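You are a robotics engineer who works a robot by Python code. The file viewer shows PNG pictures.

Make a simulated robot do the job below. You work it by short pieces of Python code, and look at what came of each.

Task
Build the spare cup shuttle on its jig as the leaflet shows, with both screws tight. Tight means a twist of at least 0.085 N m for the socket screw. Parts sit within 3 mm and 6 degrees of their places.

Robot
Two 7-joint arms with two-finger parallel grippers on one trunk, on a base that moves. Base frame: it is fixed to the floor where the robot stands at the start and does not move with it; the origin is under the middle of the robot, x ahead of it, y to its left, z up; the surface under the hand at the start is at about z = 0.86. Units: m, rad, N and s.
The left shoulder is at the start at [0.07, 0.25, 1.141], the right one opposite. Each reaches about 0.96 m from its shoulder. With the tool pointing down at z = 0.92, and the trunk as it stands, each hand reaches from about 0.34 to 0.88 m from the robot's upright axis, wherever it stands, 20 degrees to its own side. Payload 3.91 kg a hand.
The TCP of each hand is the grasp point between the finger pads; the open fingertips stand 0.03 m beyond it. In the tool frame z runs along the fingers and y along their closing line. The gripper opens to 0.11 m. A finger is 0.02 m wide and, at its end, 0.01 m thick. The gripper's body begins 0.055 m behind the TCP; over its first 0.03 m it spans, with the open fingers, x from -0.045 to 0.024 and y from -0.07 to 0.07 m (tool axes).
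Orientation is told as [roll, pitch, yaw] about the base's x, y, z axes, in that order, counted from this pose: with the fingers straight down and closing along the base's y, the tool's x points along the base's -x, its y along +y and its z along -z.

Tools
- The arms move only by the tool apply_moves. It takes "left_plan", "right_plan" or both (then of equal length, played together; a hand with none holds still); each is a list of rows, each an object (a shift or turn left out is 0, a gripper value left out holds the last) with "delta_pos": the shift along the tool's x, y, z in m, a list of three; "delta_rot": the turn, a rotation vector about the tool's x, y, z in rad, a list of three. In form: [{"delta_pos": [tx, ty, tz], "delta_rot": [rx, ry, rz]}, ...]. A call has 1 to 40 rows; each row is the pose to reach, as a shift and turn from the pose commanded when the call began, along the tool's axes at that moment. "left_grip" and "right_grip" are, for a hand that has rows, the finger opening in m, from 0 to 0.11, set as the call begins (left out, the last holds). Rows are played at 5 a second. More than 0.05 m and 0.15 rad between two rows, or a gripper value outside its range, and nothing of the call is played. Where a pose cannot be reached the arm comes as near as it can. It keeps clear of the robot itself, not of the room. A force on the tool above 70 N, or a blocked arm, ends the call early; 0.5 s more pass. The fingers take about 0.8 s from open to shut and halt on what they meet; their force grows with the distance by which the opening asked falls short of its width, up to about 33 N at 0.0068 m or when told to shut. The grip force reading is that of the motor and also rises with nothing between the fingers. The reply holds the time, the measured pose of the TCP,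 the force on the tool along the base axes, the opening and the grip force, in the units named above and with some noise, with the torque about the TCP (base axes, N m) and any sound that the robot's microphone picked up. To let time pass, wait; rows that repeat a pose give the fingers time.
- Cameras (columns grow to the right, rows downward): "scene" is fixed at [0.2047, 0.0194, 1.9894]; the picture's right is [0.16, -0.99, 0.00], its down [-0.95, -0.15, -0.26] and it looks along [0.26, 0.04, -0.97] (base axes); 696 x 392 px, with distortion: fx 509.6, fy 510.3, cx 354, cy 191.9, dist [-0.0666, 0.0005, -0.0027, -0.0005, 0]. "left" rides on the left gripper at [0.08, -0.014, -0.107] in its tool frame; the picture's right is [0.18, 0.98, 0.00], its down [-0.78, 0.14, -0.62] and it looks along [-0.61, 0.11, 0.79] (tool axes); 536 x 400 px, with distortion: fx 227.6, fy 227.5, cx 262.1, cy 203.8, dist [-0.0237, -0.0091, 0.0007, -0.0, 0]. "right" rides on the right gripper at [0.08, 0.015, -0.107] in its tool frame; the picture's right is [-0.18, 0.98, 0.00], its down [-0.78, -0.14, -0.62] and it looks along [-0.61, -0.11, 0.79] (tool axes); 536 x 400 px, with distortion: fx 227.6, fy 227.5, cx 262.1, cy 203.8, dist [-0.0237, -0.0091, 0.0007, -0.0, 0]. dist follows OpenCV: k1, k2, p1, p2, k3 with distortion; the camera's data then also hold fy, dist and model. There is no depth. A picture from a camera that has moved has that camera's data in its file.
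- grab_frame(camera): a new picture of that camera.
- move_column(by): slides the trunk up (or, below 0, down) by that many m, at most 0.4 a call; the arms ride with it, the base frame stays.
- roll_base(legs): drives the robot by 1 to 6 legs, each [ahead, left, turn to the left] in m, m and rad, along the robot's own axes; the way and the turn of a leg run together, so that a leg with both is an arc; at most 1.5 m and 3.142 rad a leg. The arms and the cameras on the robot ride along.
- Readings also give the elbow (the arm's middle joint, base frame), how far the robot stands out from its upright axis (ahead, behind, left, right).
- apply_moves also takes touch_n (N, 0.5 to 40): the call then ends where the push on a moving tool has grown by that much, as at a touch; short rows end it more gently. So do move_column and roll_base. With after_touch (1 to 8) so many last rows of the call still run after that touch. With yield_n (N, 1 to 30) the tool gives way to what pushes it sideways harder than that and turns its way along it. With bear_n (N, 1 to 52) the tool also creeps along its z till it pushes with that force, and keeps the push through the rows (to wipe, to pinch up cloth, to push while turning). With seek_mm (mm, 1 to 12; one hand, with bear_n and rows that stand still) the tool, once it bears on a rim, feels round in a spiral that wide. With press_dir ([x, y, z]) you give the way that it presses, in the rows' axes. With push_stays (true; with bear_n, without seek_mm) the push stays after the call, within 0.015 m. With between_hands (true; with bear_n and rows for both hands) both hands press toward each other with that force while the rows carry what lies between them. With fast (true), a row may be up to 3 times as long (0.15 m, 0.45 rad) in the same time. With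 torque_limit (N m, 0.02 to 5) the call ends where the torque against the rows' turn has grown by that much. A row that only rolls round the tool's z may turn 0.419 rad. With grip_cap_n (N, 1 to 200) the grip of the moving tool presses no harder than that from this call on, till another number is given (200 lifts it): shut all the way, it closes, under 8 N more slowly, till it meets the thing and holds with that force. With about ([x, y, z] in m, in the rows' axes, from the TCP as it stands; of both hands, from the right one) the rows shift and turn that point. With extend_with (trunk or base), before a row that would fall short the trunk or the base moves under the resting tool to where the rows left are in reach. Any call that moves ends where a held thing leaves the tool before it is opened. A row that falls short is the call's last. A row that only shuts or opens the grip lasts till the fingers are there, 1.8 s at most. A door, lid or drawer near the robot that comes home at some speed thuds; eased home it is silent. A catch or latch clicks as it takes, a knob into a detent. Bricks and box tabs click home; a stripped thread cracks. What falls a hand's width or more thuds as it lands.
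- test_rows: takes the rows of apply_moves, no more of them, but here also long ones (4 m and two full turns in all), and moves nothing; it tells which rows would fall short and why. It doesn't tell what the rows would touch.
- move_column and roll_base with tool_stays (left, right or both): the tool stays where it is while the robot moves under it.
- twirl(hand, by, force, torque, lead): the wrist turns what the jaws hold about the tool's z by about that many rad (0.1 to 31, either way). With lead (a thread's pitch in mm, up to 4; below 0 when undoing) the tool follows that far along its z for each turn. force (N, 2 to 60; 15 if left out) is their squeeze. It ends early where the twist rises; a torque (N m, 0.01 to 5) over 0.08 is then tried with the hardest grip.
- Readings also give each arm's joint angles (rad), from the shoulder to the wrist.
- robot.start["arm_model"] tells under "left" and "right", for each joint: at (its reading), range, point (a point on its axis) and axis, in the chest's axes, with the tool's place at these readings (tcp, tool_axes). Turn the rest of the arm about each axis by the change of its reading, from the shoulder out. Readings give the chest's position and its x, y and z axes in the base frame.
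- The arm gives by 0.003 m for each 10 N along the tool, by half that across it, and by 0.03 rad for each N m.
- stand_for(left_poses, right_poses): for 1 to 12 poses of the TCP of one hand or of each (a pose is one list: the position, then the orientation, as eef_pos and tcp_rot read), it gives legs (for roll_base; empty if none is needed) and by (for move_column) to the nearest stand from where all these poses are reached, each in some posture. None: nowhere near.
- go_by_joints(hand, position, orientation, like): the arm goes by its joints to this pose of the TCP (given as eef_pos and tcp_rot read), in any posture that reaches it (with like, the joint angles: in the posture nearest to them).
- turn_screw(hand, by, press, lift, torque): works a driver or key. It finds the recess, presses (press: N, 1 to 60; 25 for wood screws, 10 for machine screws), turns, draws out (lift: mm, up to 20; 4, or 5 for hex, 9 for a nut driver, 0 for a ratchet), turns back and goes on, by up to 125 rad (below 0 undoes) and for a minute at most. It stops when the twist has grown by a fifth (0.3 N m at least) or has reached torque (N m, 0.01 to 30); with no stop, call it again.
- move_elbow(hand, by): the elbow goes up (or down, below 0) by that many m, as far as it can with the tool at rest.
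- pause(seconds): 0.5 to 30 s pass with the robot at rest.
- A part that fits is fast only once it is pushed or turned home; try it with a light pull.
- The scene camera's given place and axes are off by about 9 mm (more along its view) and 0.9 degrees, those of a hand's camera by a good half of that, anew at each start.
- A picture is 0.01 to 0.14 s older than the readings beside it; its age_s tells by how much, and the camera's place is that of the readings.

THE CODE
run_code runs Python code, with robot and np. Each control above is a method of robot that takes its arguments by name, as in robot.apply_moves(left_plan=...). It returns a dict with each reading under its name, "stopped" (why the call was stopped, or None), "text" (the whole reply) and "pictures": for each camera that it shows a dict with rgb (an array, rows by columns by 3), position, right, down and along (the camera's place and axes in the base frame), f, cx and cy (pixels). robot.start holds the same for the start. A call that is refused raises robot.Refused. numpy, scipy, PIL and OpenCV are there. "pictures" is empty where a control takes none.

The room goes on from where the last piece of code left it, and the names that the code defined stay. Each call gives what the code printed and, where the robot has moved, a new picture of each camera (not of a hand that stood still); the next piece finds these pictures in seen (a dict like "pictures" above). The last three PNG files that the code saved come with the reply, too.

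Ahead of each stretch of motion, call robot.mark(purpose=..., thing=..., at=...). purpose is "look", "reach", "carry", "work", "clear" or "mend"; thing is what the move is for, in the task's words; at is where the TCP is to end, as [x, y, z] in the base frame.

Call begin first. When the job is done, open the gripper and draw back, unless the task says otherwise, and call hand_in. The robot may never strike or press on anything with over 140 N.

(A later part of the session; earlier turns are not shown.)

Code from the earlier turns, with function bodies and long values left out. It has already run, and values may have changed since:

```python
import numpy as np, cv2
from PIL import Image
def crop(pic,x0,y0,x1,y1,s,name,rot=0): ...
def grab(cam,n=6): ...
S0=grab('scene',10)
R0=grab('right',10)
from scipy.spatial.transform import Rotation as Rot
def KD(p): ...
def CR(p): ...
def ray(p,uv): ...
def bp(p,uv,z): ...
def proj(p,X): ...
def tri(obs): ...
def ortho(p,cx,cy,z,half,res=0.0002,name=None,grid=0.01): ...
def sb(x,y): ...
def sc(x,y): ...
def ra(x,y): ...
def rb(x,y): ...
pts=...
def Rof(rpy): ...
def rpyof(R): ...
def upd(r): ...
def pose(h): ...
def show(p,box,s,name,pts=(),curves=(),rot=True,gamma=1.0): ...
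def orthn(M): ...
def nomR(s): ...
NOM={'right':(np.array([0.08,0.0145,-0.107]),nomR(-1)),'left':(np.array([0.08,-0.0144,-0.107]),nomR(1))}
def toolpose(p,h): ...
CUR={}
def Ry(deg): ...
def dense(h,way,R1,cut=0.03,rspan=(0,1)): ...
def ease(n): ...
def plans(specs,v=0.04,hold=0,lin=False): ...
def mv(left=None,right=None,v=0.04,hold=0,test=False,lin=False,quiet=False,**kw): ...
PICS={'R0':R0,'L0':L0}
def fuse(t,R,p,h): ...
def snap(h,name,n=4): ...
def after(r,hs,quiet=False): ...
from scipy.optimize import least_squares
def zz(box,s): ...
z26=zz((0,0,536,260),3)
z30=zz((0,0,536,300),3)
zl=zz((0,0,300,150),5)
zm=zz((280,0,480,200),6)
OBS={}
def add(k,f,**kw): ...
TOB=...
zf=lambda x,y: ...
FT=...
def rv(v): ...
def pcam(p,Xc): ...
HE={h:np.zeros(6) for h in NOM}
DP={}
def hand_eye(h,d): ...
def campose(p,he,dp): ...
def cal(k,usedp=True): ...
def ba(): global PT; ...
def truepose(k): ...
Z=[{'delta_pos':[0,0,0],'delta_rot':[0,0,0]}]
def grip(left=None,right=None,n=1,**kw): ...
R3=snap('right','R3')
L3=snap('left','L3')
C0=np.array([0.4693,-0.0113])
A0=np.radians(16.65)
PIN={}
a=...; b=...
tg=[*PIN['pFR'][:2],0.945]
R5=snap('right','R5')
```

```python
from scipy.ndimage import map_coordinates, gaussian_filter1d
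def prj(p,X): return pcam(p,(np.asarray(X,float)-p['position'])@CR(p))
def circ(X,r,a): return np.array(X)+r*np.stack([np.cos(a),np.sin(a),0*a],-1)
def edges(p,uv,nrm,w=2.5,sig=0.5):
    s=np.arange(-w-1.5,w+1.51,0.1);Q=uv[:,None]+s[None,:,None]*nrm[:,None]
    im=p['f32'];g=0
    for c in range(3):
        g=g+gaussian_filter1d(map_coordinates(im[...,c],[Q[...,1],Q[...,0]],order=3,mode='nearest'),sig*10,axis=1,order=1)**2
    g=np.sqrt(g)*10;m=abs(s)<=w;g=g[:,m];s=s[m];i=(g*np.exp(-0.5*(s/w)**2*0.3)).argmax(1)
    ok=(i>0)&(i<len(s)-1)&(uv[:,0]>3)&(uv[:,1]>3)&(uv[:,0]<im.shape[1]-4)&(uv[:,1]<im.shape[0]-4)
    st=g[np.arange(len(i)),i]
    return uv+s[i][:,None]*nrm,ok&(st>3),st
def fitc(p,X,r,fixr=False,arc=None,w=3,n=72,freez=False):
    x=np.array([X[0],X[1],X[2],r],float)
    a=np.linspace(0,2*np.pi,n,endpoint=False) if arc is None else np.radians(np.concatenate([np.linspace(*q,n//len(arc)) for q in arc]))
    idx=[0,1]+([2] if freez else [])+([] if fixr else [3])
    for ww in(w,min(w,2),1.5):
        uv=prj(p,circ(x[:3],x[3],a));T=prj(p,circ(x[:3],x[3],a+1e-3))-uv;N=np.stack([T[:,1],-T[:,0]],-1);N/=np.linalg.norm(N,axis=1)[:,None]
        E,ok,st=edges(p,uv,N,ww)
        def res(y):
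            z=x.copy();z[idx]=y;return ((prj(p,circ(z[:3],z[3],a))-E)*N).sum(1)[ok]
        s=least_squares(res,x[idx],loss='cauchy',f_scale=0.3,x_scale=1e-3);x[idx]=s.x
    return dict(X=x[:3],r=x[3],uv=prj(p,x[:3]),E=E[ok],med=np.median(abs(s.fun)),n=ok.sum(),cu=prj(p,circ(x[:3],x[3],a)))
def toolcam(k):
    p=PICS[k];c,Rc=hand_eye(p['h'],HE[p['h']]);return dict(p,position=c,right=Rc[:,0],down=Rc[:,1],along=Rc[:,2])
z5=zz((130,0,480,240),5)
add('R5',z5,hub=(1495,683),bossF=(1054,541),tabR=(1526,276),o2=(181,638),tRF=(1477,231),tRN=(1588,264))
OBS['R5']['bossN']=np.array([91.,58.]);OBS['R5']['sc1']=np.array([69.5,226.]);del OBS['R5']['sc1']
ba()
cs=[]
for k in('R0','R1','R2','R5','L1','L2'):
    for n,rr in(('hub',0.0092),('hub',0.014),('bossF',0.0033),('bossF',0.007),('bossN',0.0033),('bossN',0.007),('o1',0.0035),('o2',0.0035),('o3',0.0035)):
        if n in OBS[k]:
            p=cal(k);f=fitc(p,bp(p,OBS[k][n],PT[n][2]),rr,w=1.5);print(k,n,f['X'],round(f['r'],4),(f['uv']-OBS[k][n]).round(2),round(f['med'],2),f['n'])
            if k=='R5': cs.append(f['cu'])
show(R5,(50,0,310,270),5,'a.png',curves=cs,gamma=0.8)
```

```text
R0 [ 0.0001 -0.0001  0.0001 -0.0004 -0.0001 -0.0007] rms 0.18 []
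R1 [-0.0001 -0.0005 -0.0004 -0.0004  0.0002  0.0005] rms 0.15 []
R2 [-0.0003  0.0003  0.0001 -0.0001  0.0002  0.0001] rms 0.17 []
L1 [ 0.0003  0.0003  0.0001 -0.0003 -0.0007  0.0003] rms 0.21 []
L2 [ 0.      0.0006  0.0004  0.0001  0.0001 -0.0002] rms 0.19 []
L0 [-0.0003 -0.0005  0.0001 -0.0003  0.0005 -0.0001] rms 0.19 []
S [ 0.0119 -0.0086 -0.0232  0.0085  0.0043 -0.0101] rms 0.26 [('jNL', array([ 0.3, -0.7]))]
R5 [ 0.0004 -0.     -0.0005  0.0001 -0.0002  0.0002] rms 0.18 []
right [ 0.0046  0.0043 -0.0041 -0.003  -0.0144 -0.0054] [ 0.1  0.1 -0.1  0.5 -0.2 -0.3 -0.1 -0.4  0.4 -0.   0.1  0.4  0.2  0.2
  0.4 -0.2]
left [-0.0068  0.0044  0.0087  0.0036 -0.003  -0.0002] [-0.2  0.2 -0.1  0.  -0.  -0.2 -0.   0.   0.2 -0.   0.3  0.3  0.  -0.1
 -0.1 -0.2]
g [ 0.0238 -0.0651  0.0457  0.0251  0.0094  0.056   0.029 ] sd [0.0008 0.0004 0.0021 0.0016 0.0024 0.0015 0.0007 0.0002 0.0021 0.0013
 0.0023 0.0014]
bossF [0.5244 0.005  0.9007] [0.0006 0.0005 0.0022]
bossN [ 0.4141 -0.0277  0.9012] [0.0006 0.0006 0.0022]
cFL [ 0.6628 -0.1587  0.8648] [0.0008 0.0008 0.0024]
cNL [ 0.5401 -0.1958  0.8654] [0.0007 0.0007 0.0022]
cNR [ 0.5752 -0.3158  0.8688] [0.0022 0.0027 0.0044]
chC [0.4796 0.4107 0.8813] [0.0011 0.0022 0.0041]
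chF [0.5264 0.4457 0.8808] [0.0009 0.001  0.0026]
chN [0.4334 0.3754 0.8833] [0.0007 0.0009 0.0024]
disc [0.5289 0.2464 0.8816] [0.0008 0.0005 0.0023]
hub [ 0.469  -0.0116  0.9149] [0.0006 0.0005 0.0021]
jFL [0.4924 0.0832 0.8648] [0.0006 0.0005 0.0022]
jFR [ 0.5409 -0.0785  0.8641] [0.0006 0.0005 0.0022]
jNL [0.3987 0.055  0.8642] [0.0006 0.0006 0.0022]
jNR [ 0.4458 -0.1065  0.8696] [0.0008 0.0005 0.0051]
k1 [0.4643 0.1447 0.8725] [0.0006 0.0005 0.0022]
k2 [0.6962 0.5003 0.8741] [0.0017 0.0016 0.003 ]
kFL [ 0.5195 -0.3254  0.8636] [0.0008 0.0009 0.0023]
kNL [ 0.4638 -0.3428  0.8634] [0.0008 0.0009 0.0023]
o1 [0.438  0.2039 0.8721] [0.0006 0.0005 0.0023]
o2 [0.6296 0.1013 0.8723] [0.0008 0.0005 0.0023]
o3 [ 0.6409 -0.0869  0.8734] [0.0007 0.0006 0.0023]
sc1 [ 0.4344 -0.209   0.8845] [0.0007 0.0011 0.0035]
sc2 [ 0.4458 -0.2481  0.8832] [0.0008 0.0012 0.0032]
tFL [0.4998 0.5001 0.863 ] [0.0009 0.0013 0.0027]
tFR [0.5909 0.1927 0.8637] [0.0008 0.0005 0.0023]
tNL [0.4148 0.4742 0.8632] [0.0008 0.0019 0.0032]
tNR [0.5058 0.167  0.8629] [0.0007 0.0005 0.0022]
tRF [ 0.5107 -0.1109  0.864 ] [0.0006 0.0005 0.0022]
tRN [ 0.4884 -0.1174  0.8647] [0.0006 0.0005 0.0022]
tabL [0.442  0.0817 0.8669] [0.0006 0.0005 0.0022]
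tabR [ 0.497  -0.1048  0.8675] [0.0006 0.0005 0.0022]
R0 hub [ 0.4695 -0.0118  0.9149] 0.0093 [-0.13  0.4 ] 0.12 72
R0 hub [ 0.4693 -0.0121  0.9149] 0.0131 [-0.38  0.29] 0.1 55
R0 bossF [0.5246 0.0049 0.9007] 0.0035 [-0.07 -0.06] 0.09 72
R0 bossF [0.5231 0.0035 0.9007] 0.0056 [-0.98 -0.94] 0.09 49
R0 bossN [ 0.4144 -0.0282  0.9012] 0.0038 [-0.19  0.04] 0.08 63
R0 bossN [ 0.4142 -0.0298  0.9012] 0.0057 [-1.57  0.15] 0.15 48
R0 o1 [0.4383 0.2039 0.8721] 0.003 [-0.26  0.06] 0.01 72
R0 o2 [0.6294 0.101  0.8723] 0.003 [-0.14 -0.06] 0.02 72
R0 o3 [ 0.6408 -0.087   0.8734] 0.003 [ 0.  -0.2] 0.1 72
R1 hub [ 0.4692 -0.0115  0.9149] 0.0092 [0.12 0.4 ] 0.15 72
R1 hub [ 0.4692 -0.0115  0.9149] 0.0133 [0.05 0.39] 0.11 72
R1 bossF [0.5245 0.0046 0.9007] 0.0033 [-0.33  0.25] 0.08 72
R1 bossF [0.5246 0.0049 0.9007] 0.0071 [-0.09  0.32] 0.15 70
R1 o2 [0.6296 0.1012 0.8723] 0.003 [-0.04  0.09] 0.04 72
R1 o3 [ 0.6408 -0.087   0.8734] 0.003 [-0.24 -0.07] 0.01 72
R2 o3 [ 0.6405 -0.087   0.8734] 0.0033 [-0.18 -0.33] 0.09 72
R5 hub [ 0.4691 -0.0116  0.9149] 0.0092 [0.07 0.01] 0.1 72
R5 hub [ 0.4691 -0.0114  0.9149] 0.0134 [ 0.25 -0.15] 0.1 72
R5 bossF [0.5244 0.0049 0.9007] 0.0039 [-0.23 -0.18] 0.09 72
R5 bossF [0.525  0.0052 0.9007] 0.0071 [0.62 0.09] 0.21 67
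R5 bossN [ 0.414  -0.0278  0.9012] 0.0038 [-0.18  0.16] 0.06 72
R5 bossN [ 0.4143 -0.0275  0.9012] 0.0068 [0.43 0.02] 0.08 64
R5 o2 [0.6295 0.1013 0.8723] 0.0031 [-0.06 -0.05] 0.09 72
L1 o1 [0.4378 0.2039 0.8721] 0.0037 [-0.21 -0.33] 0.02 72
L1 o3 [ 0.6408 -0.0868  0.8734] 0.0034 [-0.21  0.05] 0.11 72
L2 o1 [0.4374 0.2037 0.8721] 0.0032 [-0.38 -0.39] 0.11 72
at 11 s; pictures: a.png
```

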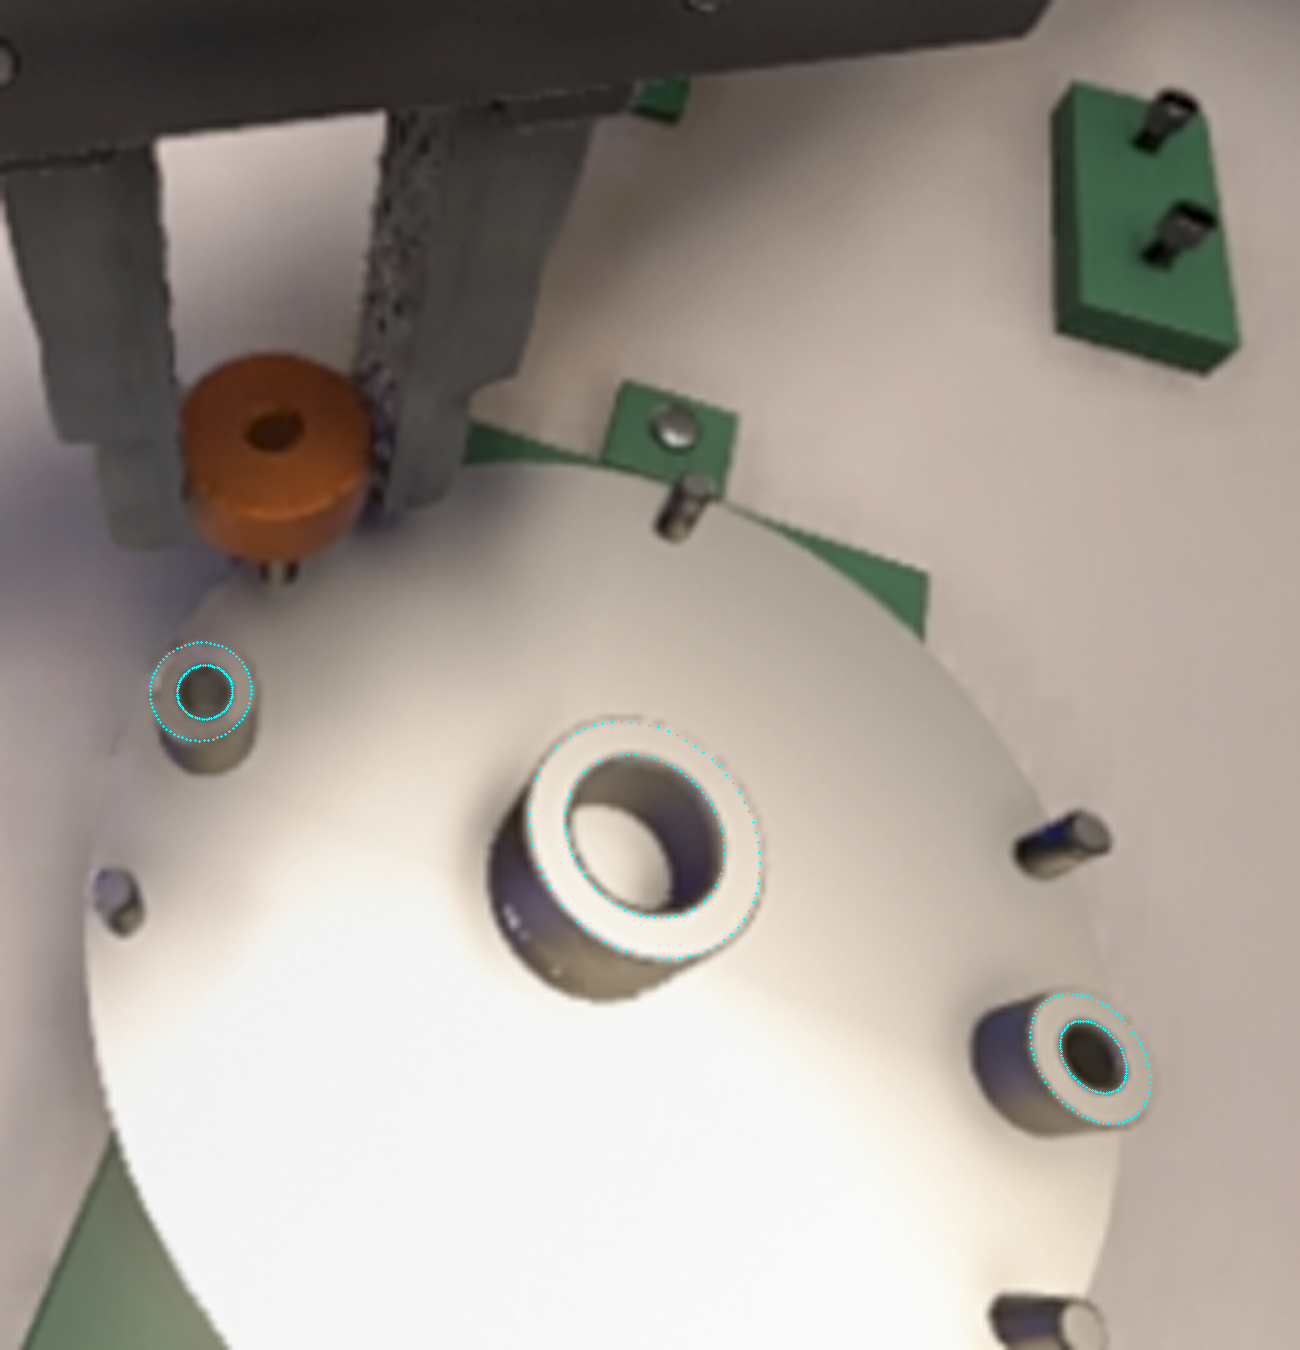

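```python
C0=np.array([0.4692,-0.0115]);A0=np.arctan2(0.0327,0.1104);print(np.degrees(A0))
def J(u,v,z): return np.array([C0[0]+u*np.cos(A0)-v*np.sin(A0),C0[1]+u*np.sin(A0)+v*np.cos(A0),z])
def Ji(X): d=X[:2]-C0;return np.array([d@[np.cos(A0),np.sin(A0)],d@[-np.sin(A0),np.cos(A0)]])
z_=zz((50,0,310,270),5);p=cal('R5')
for n,q in dict(pFL=(114,886),pR=(697,486),pNR=(1090,831),pNL=(1082,1328)).items():
    print(n,[Ji(bp(p,z_(*q),z)) for z in(0.899,0.900,0.901)])
for k in('R0','R1','R5'):
    f=fitc(cal(k),J(0,0,0.888),0.068,freez=True);print(k,f['X'],f['r'],f['med'])
    f=fitc(cal(k),J(0,0,0.888),0.068);print(k,f['X'],f['r'],f['med'])
ims=[]
for k in('R4','R5','L4'):
    tc=toolcam(k);zt=0.0194
    f=fitc(tc,[0,0,zt],0.0035);g=fitc(tc,f['X'],0.0135,arc=[(110,250),(-60,60)]);b=fitc(tc,f['X']+[0,0,0.012],g['r'],fixr=True,arc=[(-60,60)])
    print(k,f['X'],f['r'],g['X'],g['r'],g['med'],b['X'])
    ims.append(show(PICS[k],(220,140,290,210),8,None,curves=[f['cu'],g['cu'],b['cu']],gamma=0.7))
Image.fromarray(np.hstack(ims)).save('a.png')
print(truepose('R5')[0],rpyof(truepose('R5')[1]))
```

```text
16.499060143843327
pFL [array([0.058 , 0.0275]), array([0.0578, 0.0277]), array([0.0576, 0.0278])]
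pR [array([-0.0004, -0.0621]), array([-0.0003, -0.0613]), array([-0.0001, -0.0606])]
pNR [array([-0.0583, -0.0288]), array([-0.0578, -0.0283]), array([-0.0572, -0.0278])]
pNL [array([-0.0583,  0.0277]), array([-0.0578,  0.0278]), array([-0.0572,  0.028 ])]
R0 [ 2.0126  2.2579 -6.622 ] 1.5371222740876087 0.11514741083111718
R0 [ 0.4694 -0.0122  0.888 ] 0.06898101787056837 0.11514709496535253
R1 [ 0.637   0.3579 -0.0415] 0.33136839286653635 0.08500280333020566
R1 [ 0.4689 -0.0124  0.888 ] 0.06885180701313678 0.08500275373663589
R5 [ 0.2026 -1.3073 -2.9345] 1.617385430755018 0.1270745225746983
R5 [ 0.4694 -0.011   0.888 ] 0.06854112327576829 0.12707426222706905
R4 [ 0.0004 -0.0004  0.0194] 0.0034737375174422446 [ 0.0002 -0.0003  0.0194] 0.013662500791189655 0.10328394009402428 [-0.     -0.0001  0.0314]
R5 [ 0.0004 -0.0003  0.0194] 0.00340892648654661 [ 0.0001 -0.0003  0.0194] 0.013634396210537796 0.12887238593538913 [ 0.0001 -0.0002  0.0314]
L4 [-0.      0.0002  0.0194] 0.0031918232885911153 [-0.0008  0.0003  0.0194] 0.012972956501442074 0.19719592180244522 [ 0.0006 -0.0001  0.0314]
[ 0.5342 -0.0218  0.9458] [ 0.0068  0.0012 -0.6986]
at 11 s; pictures: a.png
```

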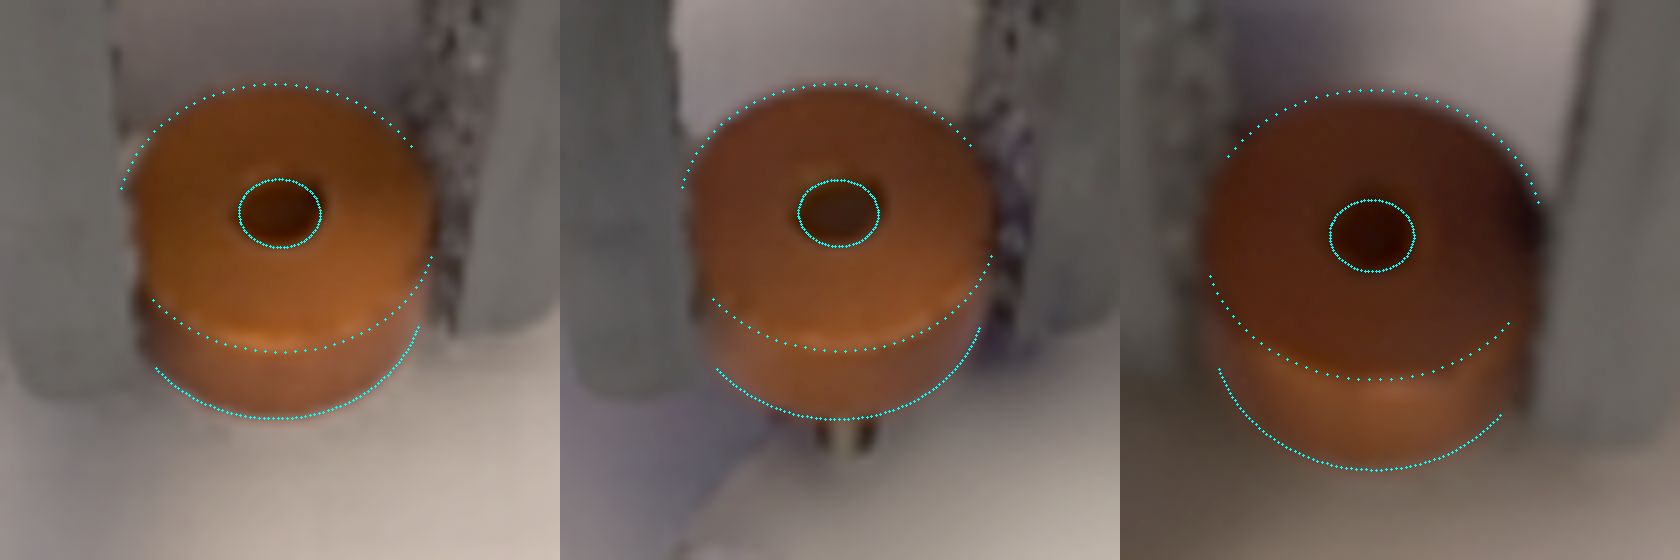

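```python
PIN={'pFL':J(.0578,.028,.9),'pFR':J(.0578,-.028,.9),'pNL':J(-.0578,.028,.9),'pNR':J(-.0578,-.028,.9),'pL':J(0,.061,.9),'pR':J(0,-.061,.9)}
LM={'hubI':(J(0,0,0.9149),0.0092),'hubO':(J(0,0,0.9149),0.0134),'bF':(J(.0575,0,0.901),0.0038),'bN':(J(-.0575,0,0.901),0.0038)}
def loc(k,names,pr=True):
    p=PICS[k];DP[k]=np.zeros(6);c=cal(k);ob=[];cu=[]
    for n in names:
        X,r=LM[n];uv=prj(c,X)
        if not(8<uv[0]<528 and 8<uv[1]<250): continue
        f=fitc(c,X,r,fixr=r>0.005,w=2.5)
        if f['med']<0.3 and f['n']>45: ob.append((n,X,f['uv']));cu.append(f['cu'])
    def res(d):
        o,R=campose(p,HE,d);return np.concatenate([d[:3]/0.0005,d[3:]/0.001]+[(pcam(p,(X-o)@R)-uv)/0.25 for n,X,uv in ob])
    s=least_squares(res,np.zeros(6),x_scale=1e-3,loss='soft_l1',f_scale=2);DP[k]=s.x;CUR[p['h']]=truepose(k)
    if pr: print('loc',k,[o[0] for o in ob],s.x,(s.fun[6:]*0.25).round(2))
    return cu
def err(h,q,X):
    t,R=CUR[h];e=t+R@np.array(q)-X;print('err mm',(e*1000).round(2));return e
qR=np.array([0.0002,-0.0002,0.0314]);X=PIN['pFR']
CUR['right']=truepose('R5');Rt=Ry(-40)
r=mv(right=dict(way=[X+[0,0,0.003]-Rt@qR],R=Rt),v=0.01,hold=2)
snap('right','R6');cu=loc('R6',LM);err('right',qR,X)
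show(PICS['R6'],(50,0,320,220),4,'a.png',curves=cu)
```

```text
right [0.5314, -0.0223, 0.9335] [-0.002, -0.005, -0.698] F [0.12, 0.19, -0.44] M [0.01, -0.01, 0.01] w 0.0259 18.7 j [1.496, 0.391, -1.52, 1.799, -1.641, 1.611, -1.037]
loc R6 ['hubI', 'hubO', 'bN'] [ 0.0008 -0.0001 -0.     -0.     -0.0001 -0.    ] [ 0.14 -0.13 -0.09  0.19  0.01 -0.  ]
err mm [-0.58 -0.64  2.2 ]
at 12 s; pictures: scene, right, a.png
```

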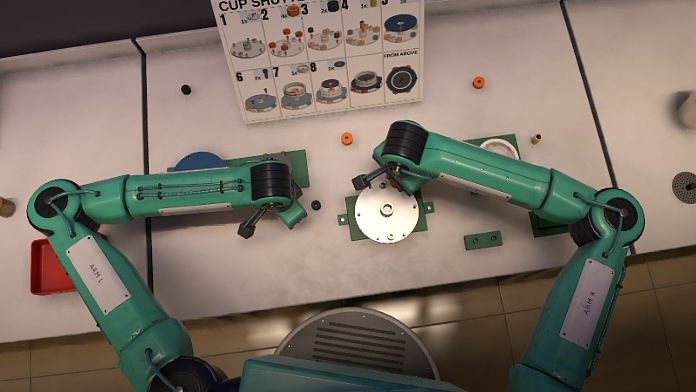

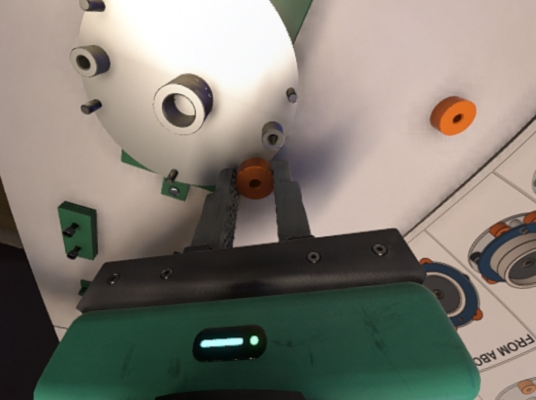

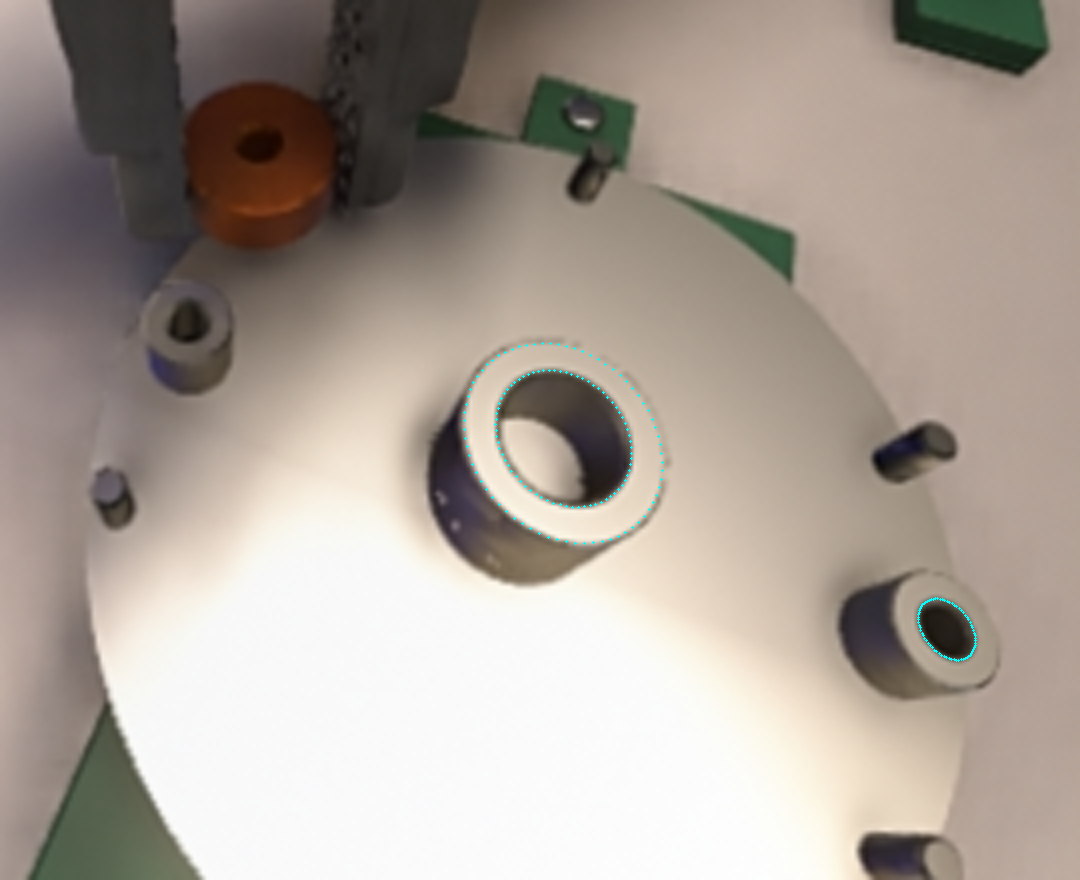

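```python
def rel(h,ds,g=None,**kw):
    R=CUR[h][1];a={h+'_plan':[{'delta_pos':[float(v) for v in R.T@np.array(d,float)],'delta_rot':[0,0,0]} for d in ds]}
    if g is not None:a[h+'_grip']=g
    return after(robot.apply_moves(**a,**kw),[h])
def down(h,e,depth,step=0.002,touch=4,**kw):
    n=int(np.ceil(depth/step));ds=[[-e[0],-e[1],-0.0003]]+[[-e[0],-e[1],-depth*(i+1)/n] for i in range(n)]
    return rel(h,ds,touch_n=touch,**kw)
e=err('right',qR,X)
r=down('right',e,0.0150)
snap('right','R7');cu=loc('R7',LM);err('right',qR,X)
show(PICS['R7'],(180,100,320,220),6,'a.png',gamma=0.7)
```

```text
err mm [-0.58 -0.64  2.2 ]
right [0.5337, -0.0201, 0.9314] [-0.002, -0.005, -0.698] F [-0.5, -0.2, 0.2] M [0.02, 0.01, -0.01] w 0.0259 19.1 j [1.494, 0.389, -1.522, 1.796, -1.644, 1.607, -1.038]
STOP: stopped in row 4 (right hand): the force on the tool changed by as much as was asked; the commanded pose now lies on the row's line, as far along as the tool got {'stopped in row 4 (right hand)': "the force on the tool changed by as much as was asked; the commanded pose now lies on the row's line, as far along as the tool got"}
loc R7 ['hubI', 'hubO', 'bN'] [-0.0009 -0.0013  0.0004 -0.0001  0.0002  0.0004] [ 0.06 -0.11 -0.18  0.09 -0.02  0.07]
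err mm [0.03 0.26 0.48]
at 14 s; pictures: scene, a.png
```

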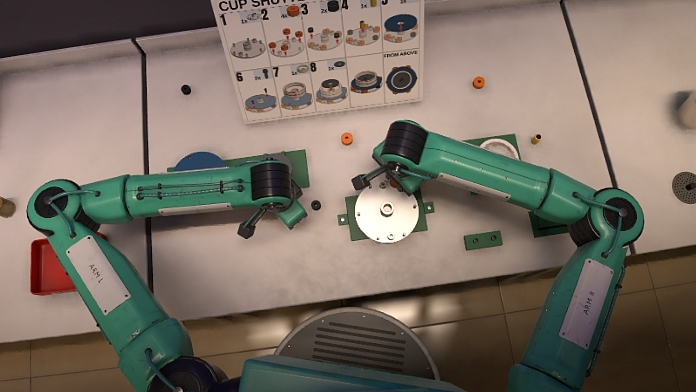

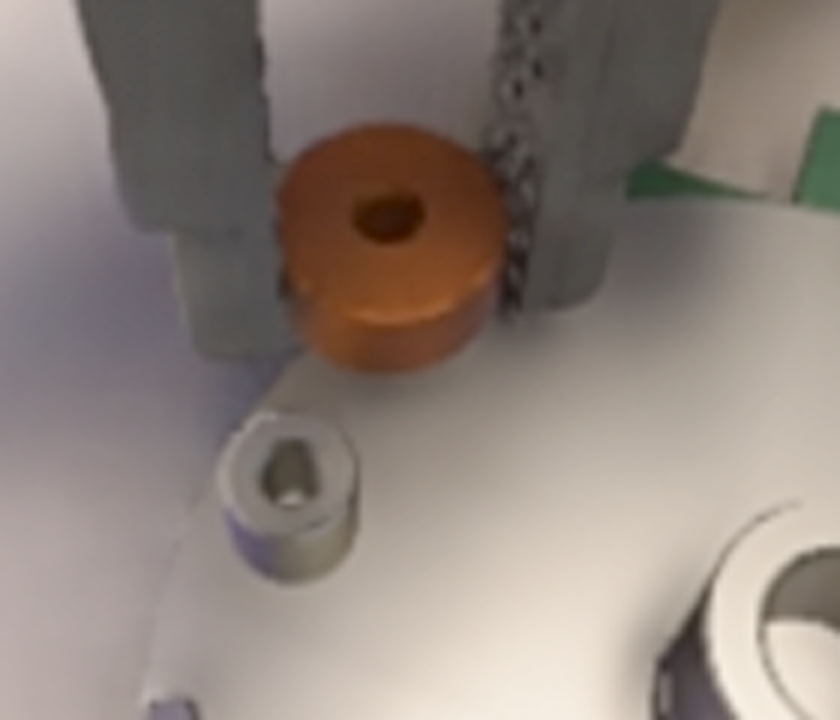

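```python
robot.mark(purpose='work',thing='orange roller',at=[*X[:2],0.92])
r=after(robot.apply_moves(right_plan=Z*3,bear_n=6,seek_mm=2),['right'])
print(r['time_s'])
snap('right','R8');cu=loc('R8',LM);err('right',qR,X)
show(PICS['R8'],(180,100,320,220),6,'a.png',gamma=0.7)
```

```text
right [0.5331, -0.021, 0.9178] [-0.015, 0.0, -0.702] F [-0.66, -0.16, 5.1] M [-0.05, 0.02, 0.03] w 0.0259 19.8 j [1.475, 0.38, -1.534, 1.777, -1.651, 1.604, -1.042]
STOP: stopped in row 3 (right hand): it sank and bears again, or is held from two sides; the commanded pose is now the measured one {'the right tool went since the first touch': [0.0005, 0.001, -0.0004], 'stopped in row 3 (right hand)': 'it sank and bears again, or is held from two sides; the commanded pose is now the measured one'}
23.1
loc R8 ['hubI', 'hubO', 'bF', 'bN'] [-0.0002 -0.0002 -0.0002  0.0003 -0.0014 -0.0015] [-0.16 -0.2  -0.41  0.19  0.02  1.31  0.79 -0.62]
err mm [ -0.21   0.46 -13.45]
at 23 s; pictures: scene, right, a.png
```

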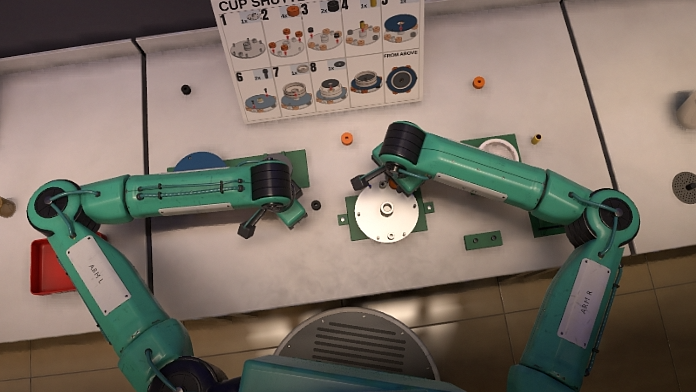

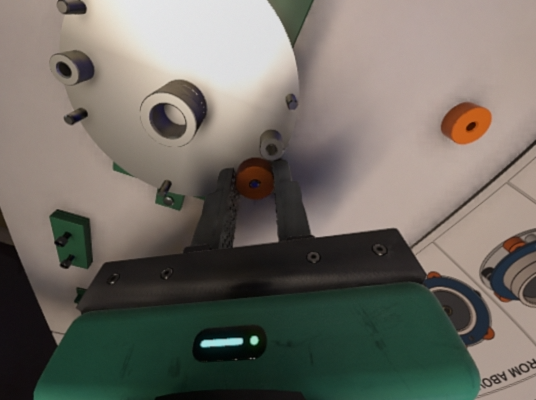

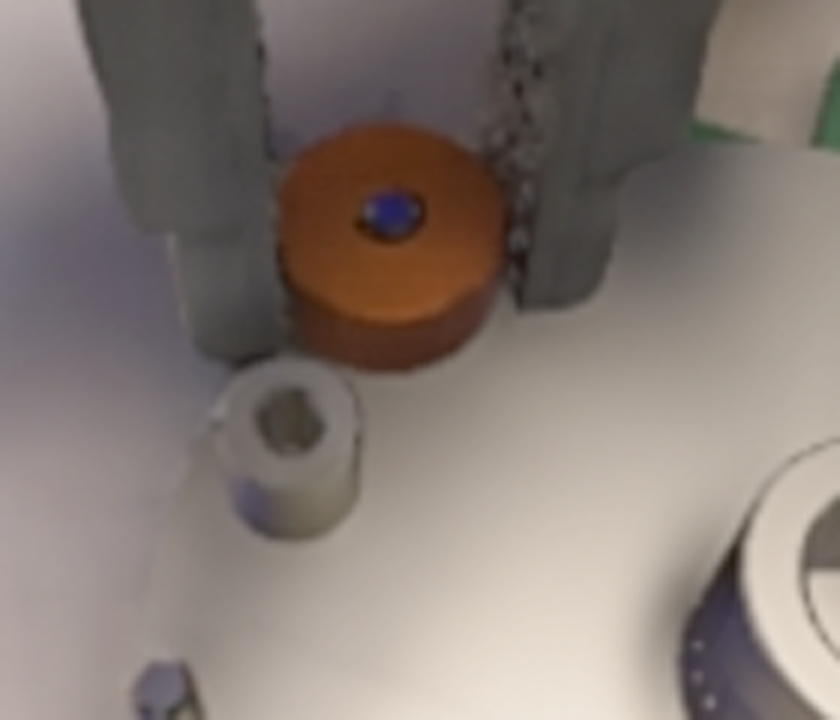

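```python
S=cal('S');O4=bp(S,sc(395,158),0.8728);print(O4,'leaflet corner',tri([(cal('R2'),z30(512,308)),(cal('R0'),z26(661,126))]))
print('leaflet pt',tri([(cal('R2'),z30(204,273)),(S,(210+1150/6-.5,481/6-.5))]))
robot.mark(purpose='clear',thing='orange roller',at=[0.533,-0.021,0.96])
grip(right=0.036)
t=CUR['right'][0]
qL=np.array([0.0,0.0002,0.0312]);X=PIN['pNL']
robot.mark(purpose='carry',thing='orange roller',at=[*X[:2],0.92])
r=mv(right=dict(way=[t+[0,0,0.05],[0.68,-0.135,0.97],[*O4[:2],0.955],[*O4[:2],0.925]],R=Ry(-40)),
     left=dict(way=[[0.438,0.204,0.96],[*X[:2],0.958],[*X[:2],0.938]],R=Ry(-40)),v=0.04,hold=2)
snap('right','R9');snap('left','L5')
show(PICS['L5'],(100,20,480,260),4,'a.png',pts=prj(cal('L5'),np.array(list(PIN.values())+list(PT.values()))),gamma=0.7)
```

```text
[ 0.8159 -0.1866  0.8728] leaflet corner (array([ 0.7513, -0.0596,  0.8656]), [array([0.1, 0.1]), array([-0. , -0.1])])
leaflet pt (array([ 0.7664, -0.0043,  0.922 ]), [array([ 0.6, -0.5]), array([ 0.2, -0. ])])
right [0.5328, -0.0212, 0.9183] [-0.015, -0.001, -0.706] F [-0.66, -0.65, 0.3] M [-0.02, 0.03, 0.02] w 0.0362 0.2 j [1.477, 0.382, -1.532, 1.782, -1.651, 1.604, -1.04]
left [0.4064, -0.0015, 0.9388] [-0.006, -0.001, -0.698] F [0.02, 0.15, -0.02] M [0.04, -0.02, 0.0] w 0.0255 19.4 j [1.494, 0.344, -1.536, 2.108, 1.51, -1.613, 1.063]
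right [0.8182, -0.1849, 0.9261] [0.003, 0.005, -0.694] F [-0.13, -0.01, -0.33] M [-0.04, 0.03, 0.01] w 0.0362 0.2 j [1.517, 0.211, -1.499, 0.62, -1.646, 1.557, -2.04]
at 29 s; pictures: scene, right, left, a.png
```

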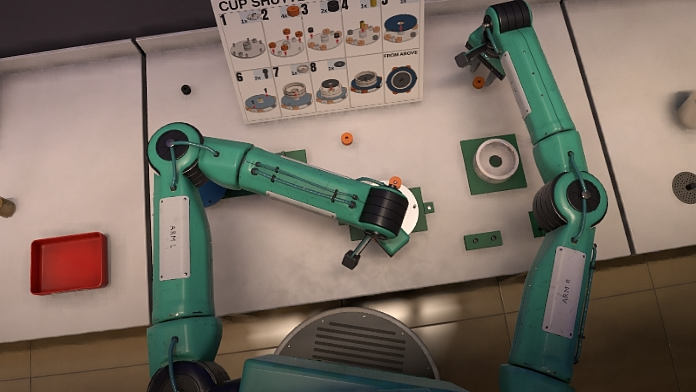

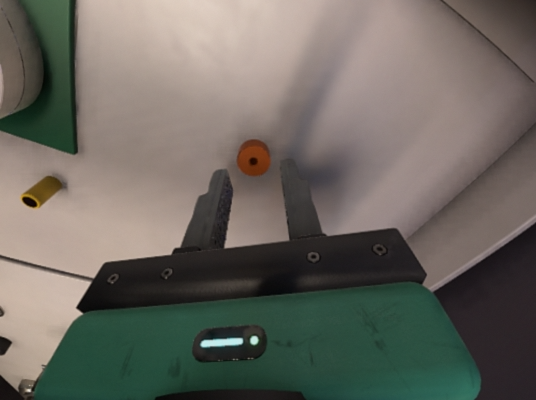

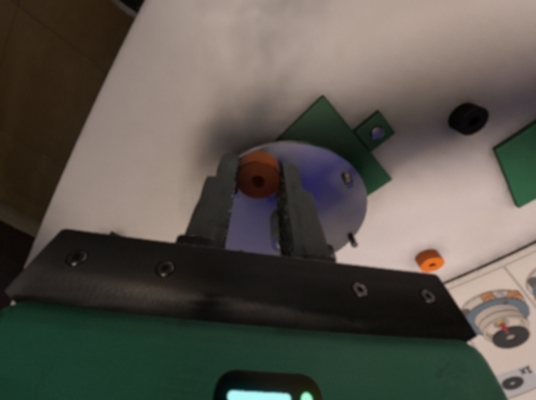

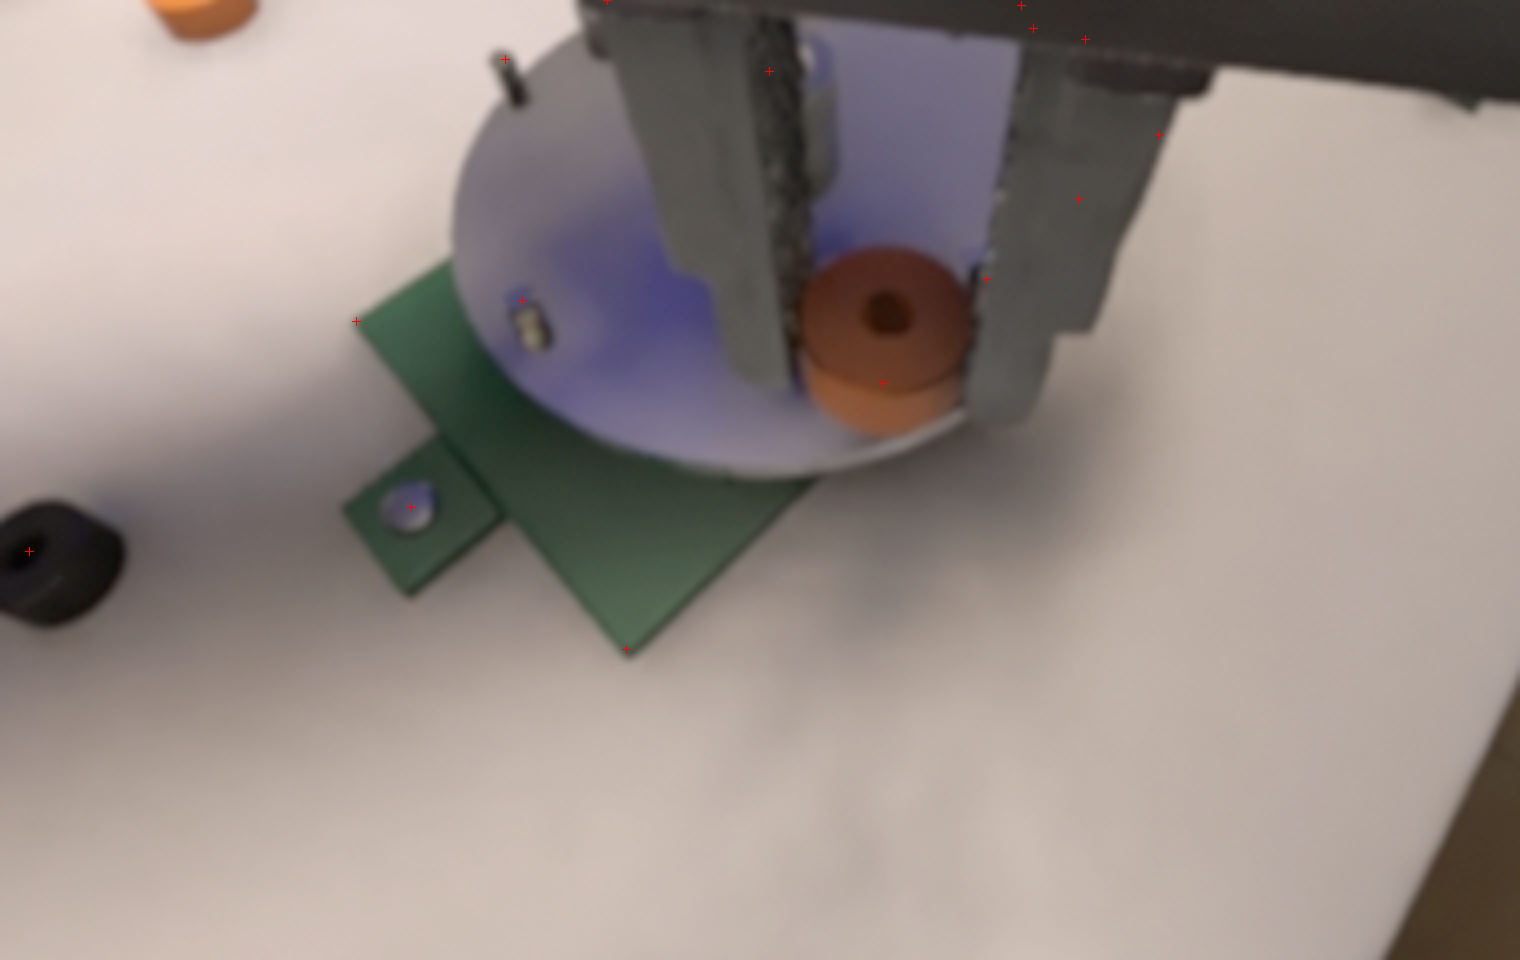

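```python
def locp(k,ob,pr=True):
    p=PICS[k]
    def res(d):
        o,R=campose(p,HE,d);return np.concatenate([d[:3]/0.0008,d[3:]/0.001]+[(pcam(p,(X-o)@R)-uv)/0.35 for X,uv in ob])
    s=least_squares(res,np.zeros(6),x_scale=1e-3,loss='soft_l1',f_scale=2);DP[k]=s.x;CUR[p['h']]=truepose(k)
    if pr: print('loc',k,s.x,(s.fun[6:]*0.35).round(2))
z_=zz((100,20,480,260),4)
add('L5',z_,jFL=(354,321),jNL=(629,653),tabL=(409,506))
locp('L5',[(PT[n],uv) for n,uv in OBS['L5'].items()]+[(PIN['pFL'],z_(501,60)),(PIN['pL'],z_(519,300))])
def held(k,zt,rr,hh=0.012):
    tc=toolcam(k);f=fitc(tc,[0,0,zt],0.0034);g=fitc(tc,f['X'],rr,fixr=True,arc=[(110,250),(-60,60)],w=1.5);b=fitc(tc,f['X']+[0,0,hh],rr,fixr=True,arc=[(-60,60)],w=2)
    print('held',k,f['X'],f['r'],g['X'],b['X']);return np.r_[(f['X'][:2]+g['X'][:2]+b['X'][:2])/3,zt+hh]
qL=held('L5',0.0192,0.0135);e=err('left',qL,X)
p=cal('R9');f=fitc(p,bp(p,(253,160),0.8735),0.0034);print(f['X'],f['r']);O4=f['X']
CUR['right']=truepose('R9');Rt=Ry(-40)
r=mv(left=dict(way=[CUR['left'][0]-e+[0,0,0.002]]),right=dict(way=[[*O4[:2],0.8925]],R=Rt),v=0.015,hold=1)
robot.mark(purpose='work',thing='orange roller',at=[*X[:2],0.918])
r=after(robot.apply_moves(left_plan=Z*3,bear_n=6,seek_mm=2),['left']);print(r['time_s'])
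snap('right','R10');snap('left','L6')
def two(a,b,name='a.png',box=(190,120,340,230),s=5):
    Image.fromarray(np.hstack([show(PICS[k],box,s,None,gamma=0.7) for k in(a,b)])).save(name)
two('L6','R10');held('R10',0.0194,0.0136)
```

```text
loc L5 [ 0.0002 -0.0003 -0.0005  0.0001  0.     -0.0005] [ 0.05 -0.08  1.04  0.54  0.02 -0.58 -0.57  0.29 -0.35 -0.18]
held L5 [-0.0006  0.0001  0.0192] 0.00398426303326827 [-0.0001 -0.0002  0.0192] [ 0.0001 -0.      0.0312]
err mm [ 0.87 -0.99  7.09]
[ 0.8167 -0.1865  0.8735] 0.0032788740796837307
left [0.4056, -0.0013, 0.9337] [-0.006, -0.001, -0.698] F [-0.3, -0.5, -0.2] M [0.0, -0.05, -0.03] w 0.0255 19.6 j [1.485, 0.346, -1.543, 2.115, 1.499, -1.607, 1.068]
right [0.8144, -0.1875, 0.8918] [-0.005, -0.003, -0.694] F [0.1, 0.5, 0.0] M [-0.03, -0.01, 0.0] w 0.0362 0.0 j [1.475, 0.213, -1.513, 0.621, -1.66, 1.513, -2.039]
left [0.4049, -0.0013, 0.9207] [-0.002, -0.002, -0.697] F [1.06, -0.11, 2.96] M [-0.02, 0.02, -0.02] w 0.0255 19.1 j [1.464, 0.344, -1.564, 2.108, 1.464, -1.599, 1.065]
STOP: stopped in row 3 (left hand): it sank and bears again, or is held from two sides; the commanded pose is now the measured one {'the left tool went since the first touch': [0.0, -0.0002, -0.0128], 'stopped in row 3 (left hand)': 'it sank and bears again, or is held from two sides; the commanded pose is now the measured one'}
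33.7
held R10 [-0.0011  0.0003  0.0194] 0.003579489531631089 [-0.0012  0.0009  0.0194] [-0.001   0.0009  0.0314]
at 34 s; pictures: scene, right, left, a.png
```

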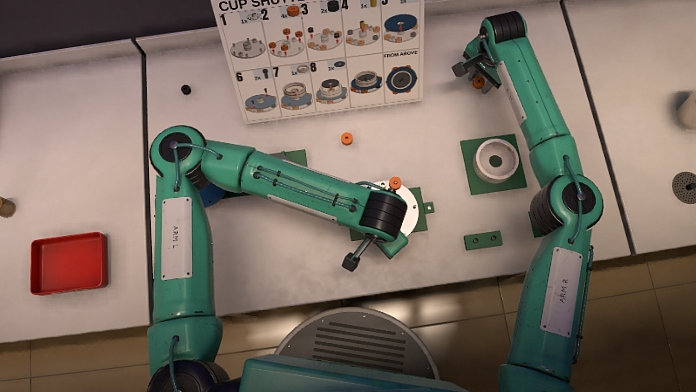

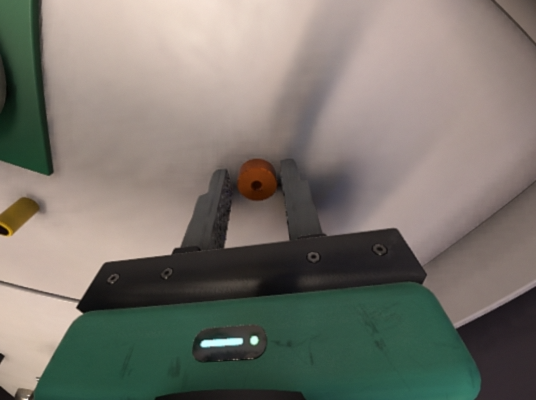

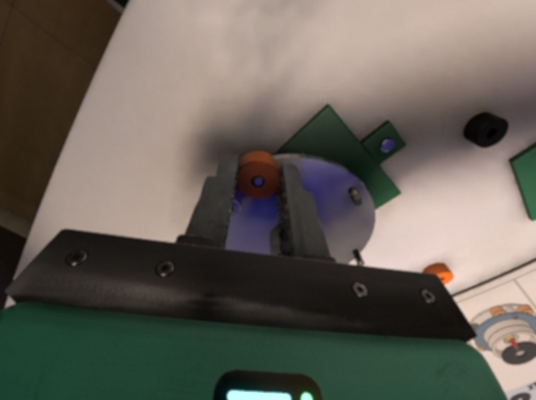

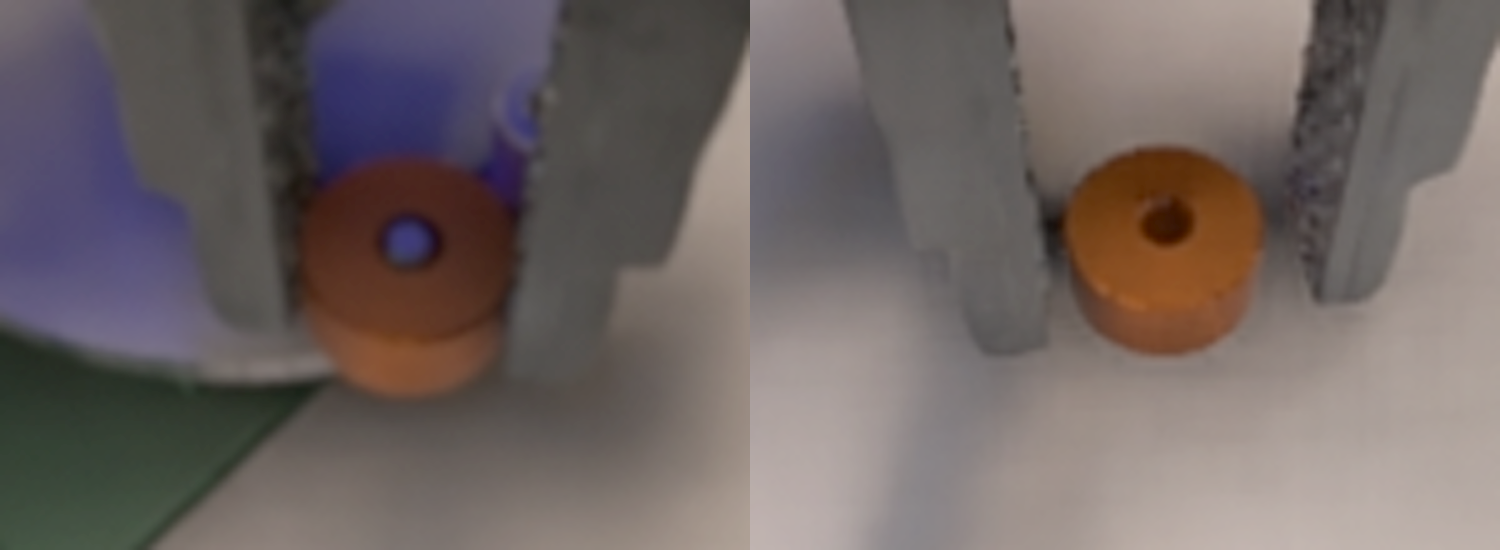

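```python
robot.mark(purpose='clear',thing='orange roller',at=[0.405,0.0,0.96])
grip(left=0.038,right=0.018,grip_cap_n=22)
snap('right','R11');qR=held('R11',0.0192,0.0136)
tl=CUR['left'][0];tr=CUR['right'][0];X=PIN['pNR'];O2=PT['o2'];G=X-Rt@qR
robot.mark(purpose='carry',thing='orange roller',at=[*X[:2],0.92])
r=mv(right=dict(way=[tr+[0,0,0.075],[0.55,-0.19,0.97],[*G[:2],0.962],[*G[:2],0.937]],R=Rt,cut=0.04),
     left=dict(way=[tl+[0,0,0.05],[0.49,0.10,0.97],[*O2[:2],0.96],[*O2[:2],0.915]],R=Rt),v=0.04,hold=2)
snap('right','R12');snap('left','L7')
show(PICS['R12'],(100,20,480,260),4,'a.png',pts=prj(cal('R12'),np.array(list(PIN.values())+list(PT.values()))),gamma=0.7)
p=cal('L7');f=fitc(p,O2,0.0034);print(f['X'],f['r'])
```

```text
left [0.4051, 0.0002, 0.9192] [-0.002, -0.002, -0.697] F [0.11, 0.03, 0.05] M [0.0, 0.03, 0.01] w 0.0375 0.2 j [1.464, 0.346, -1.564, 2.112, 1.464, -1.599, 1.065]
right [0.8139, -0.1879, 0.8918] [-0.003, 0.0, -0.695] F [0.06, 0.16, 0.14] M [0.01, -0.02, -0.05] w 0.0261 19.7 j [1.475, 0.213, -1.511, 0.62, -1.66, 1.517, -2.04]
held R11 [-0.0005 -0.0004  0.0192] 0.003326209142138412 [-0.0006 -0.0005  0.0192] [-0.0006 -0.0002  0.0312]
left [0.6309, 0.1012, 0.9137] [-0.002, -0.002, -0.697] F [0.18, 0.04, -0.1] M [0.02, -0.02, 0.05] w 0.0375 0.1 j [1.475, 0.48, -1.527, 1.56, 1.482, -1.567, 0.38]
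right [0.4228, -0.0552, 0.9359] [-0.002, -0.004, -0.694] F [0.11, -0.33, 0.14] M [0.01, -0.03, 0.0] w 0.0261 19.0 j [1.471, 0.501, -1.522, 2.161, -1.648, 1.623, -0.792]
[0.6295 0.1015 0.8723] 0.003020338798569128
at 40 s; pictures: scene, right, left, a.png
```

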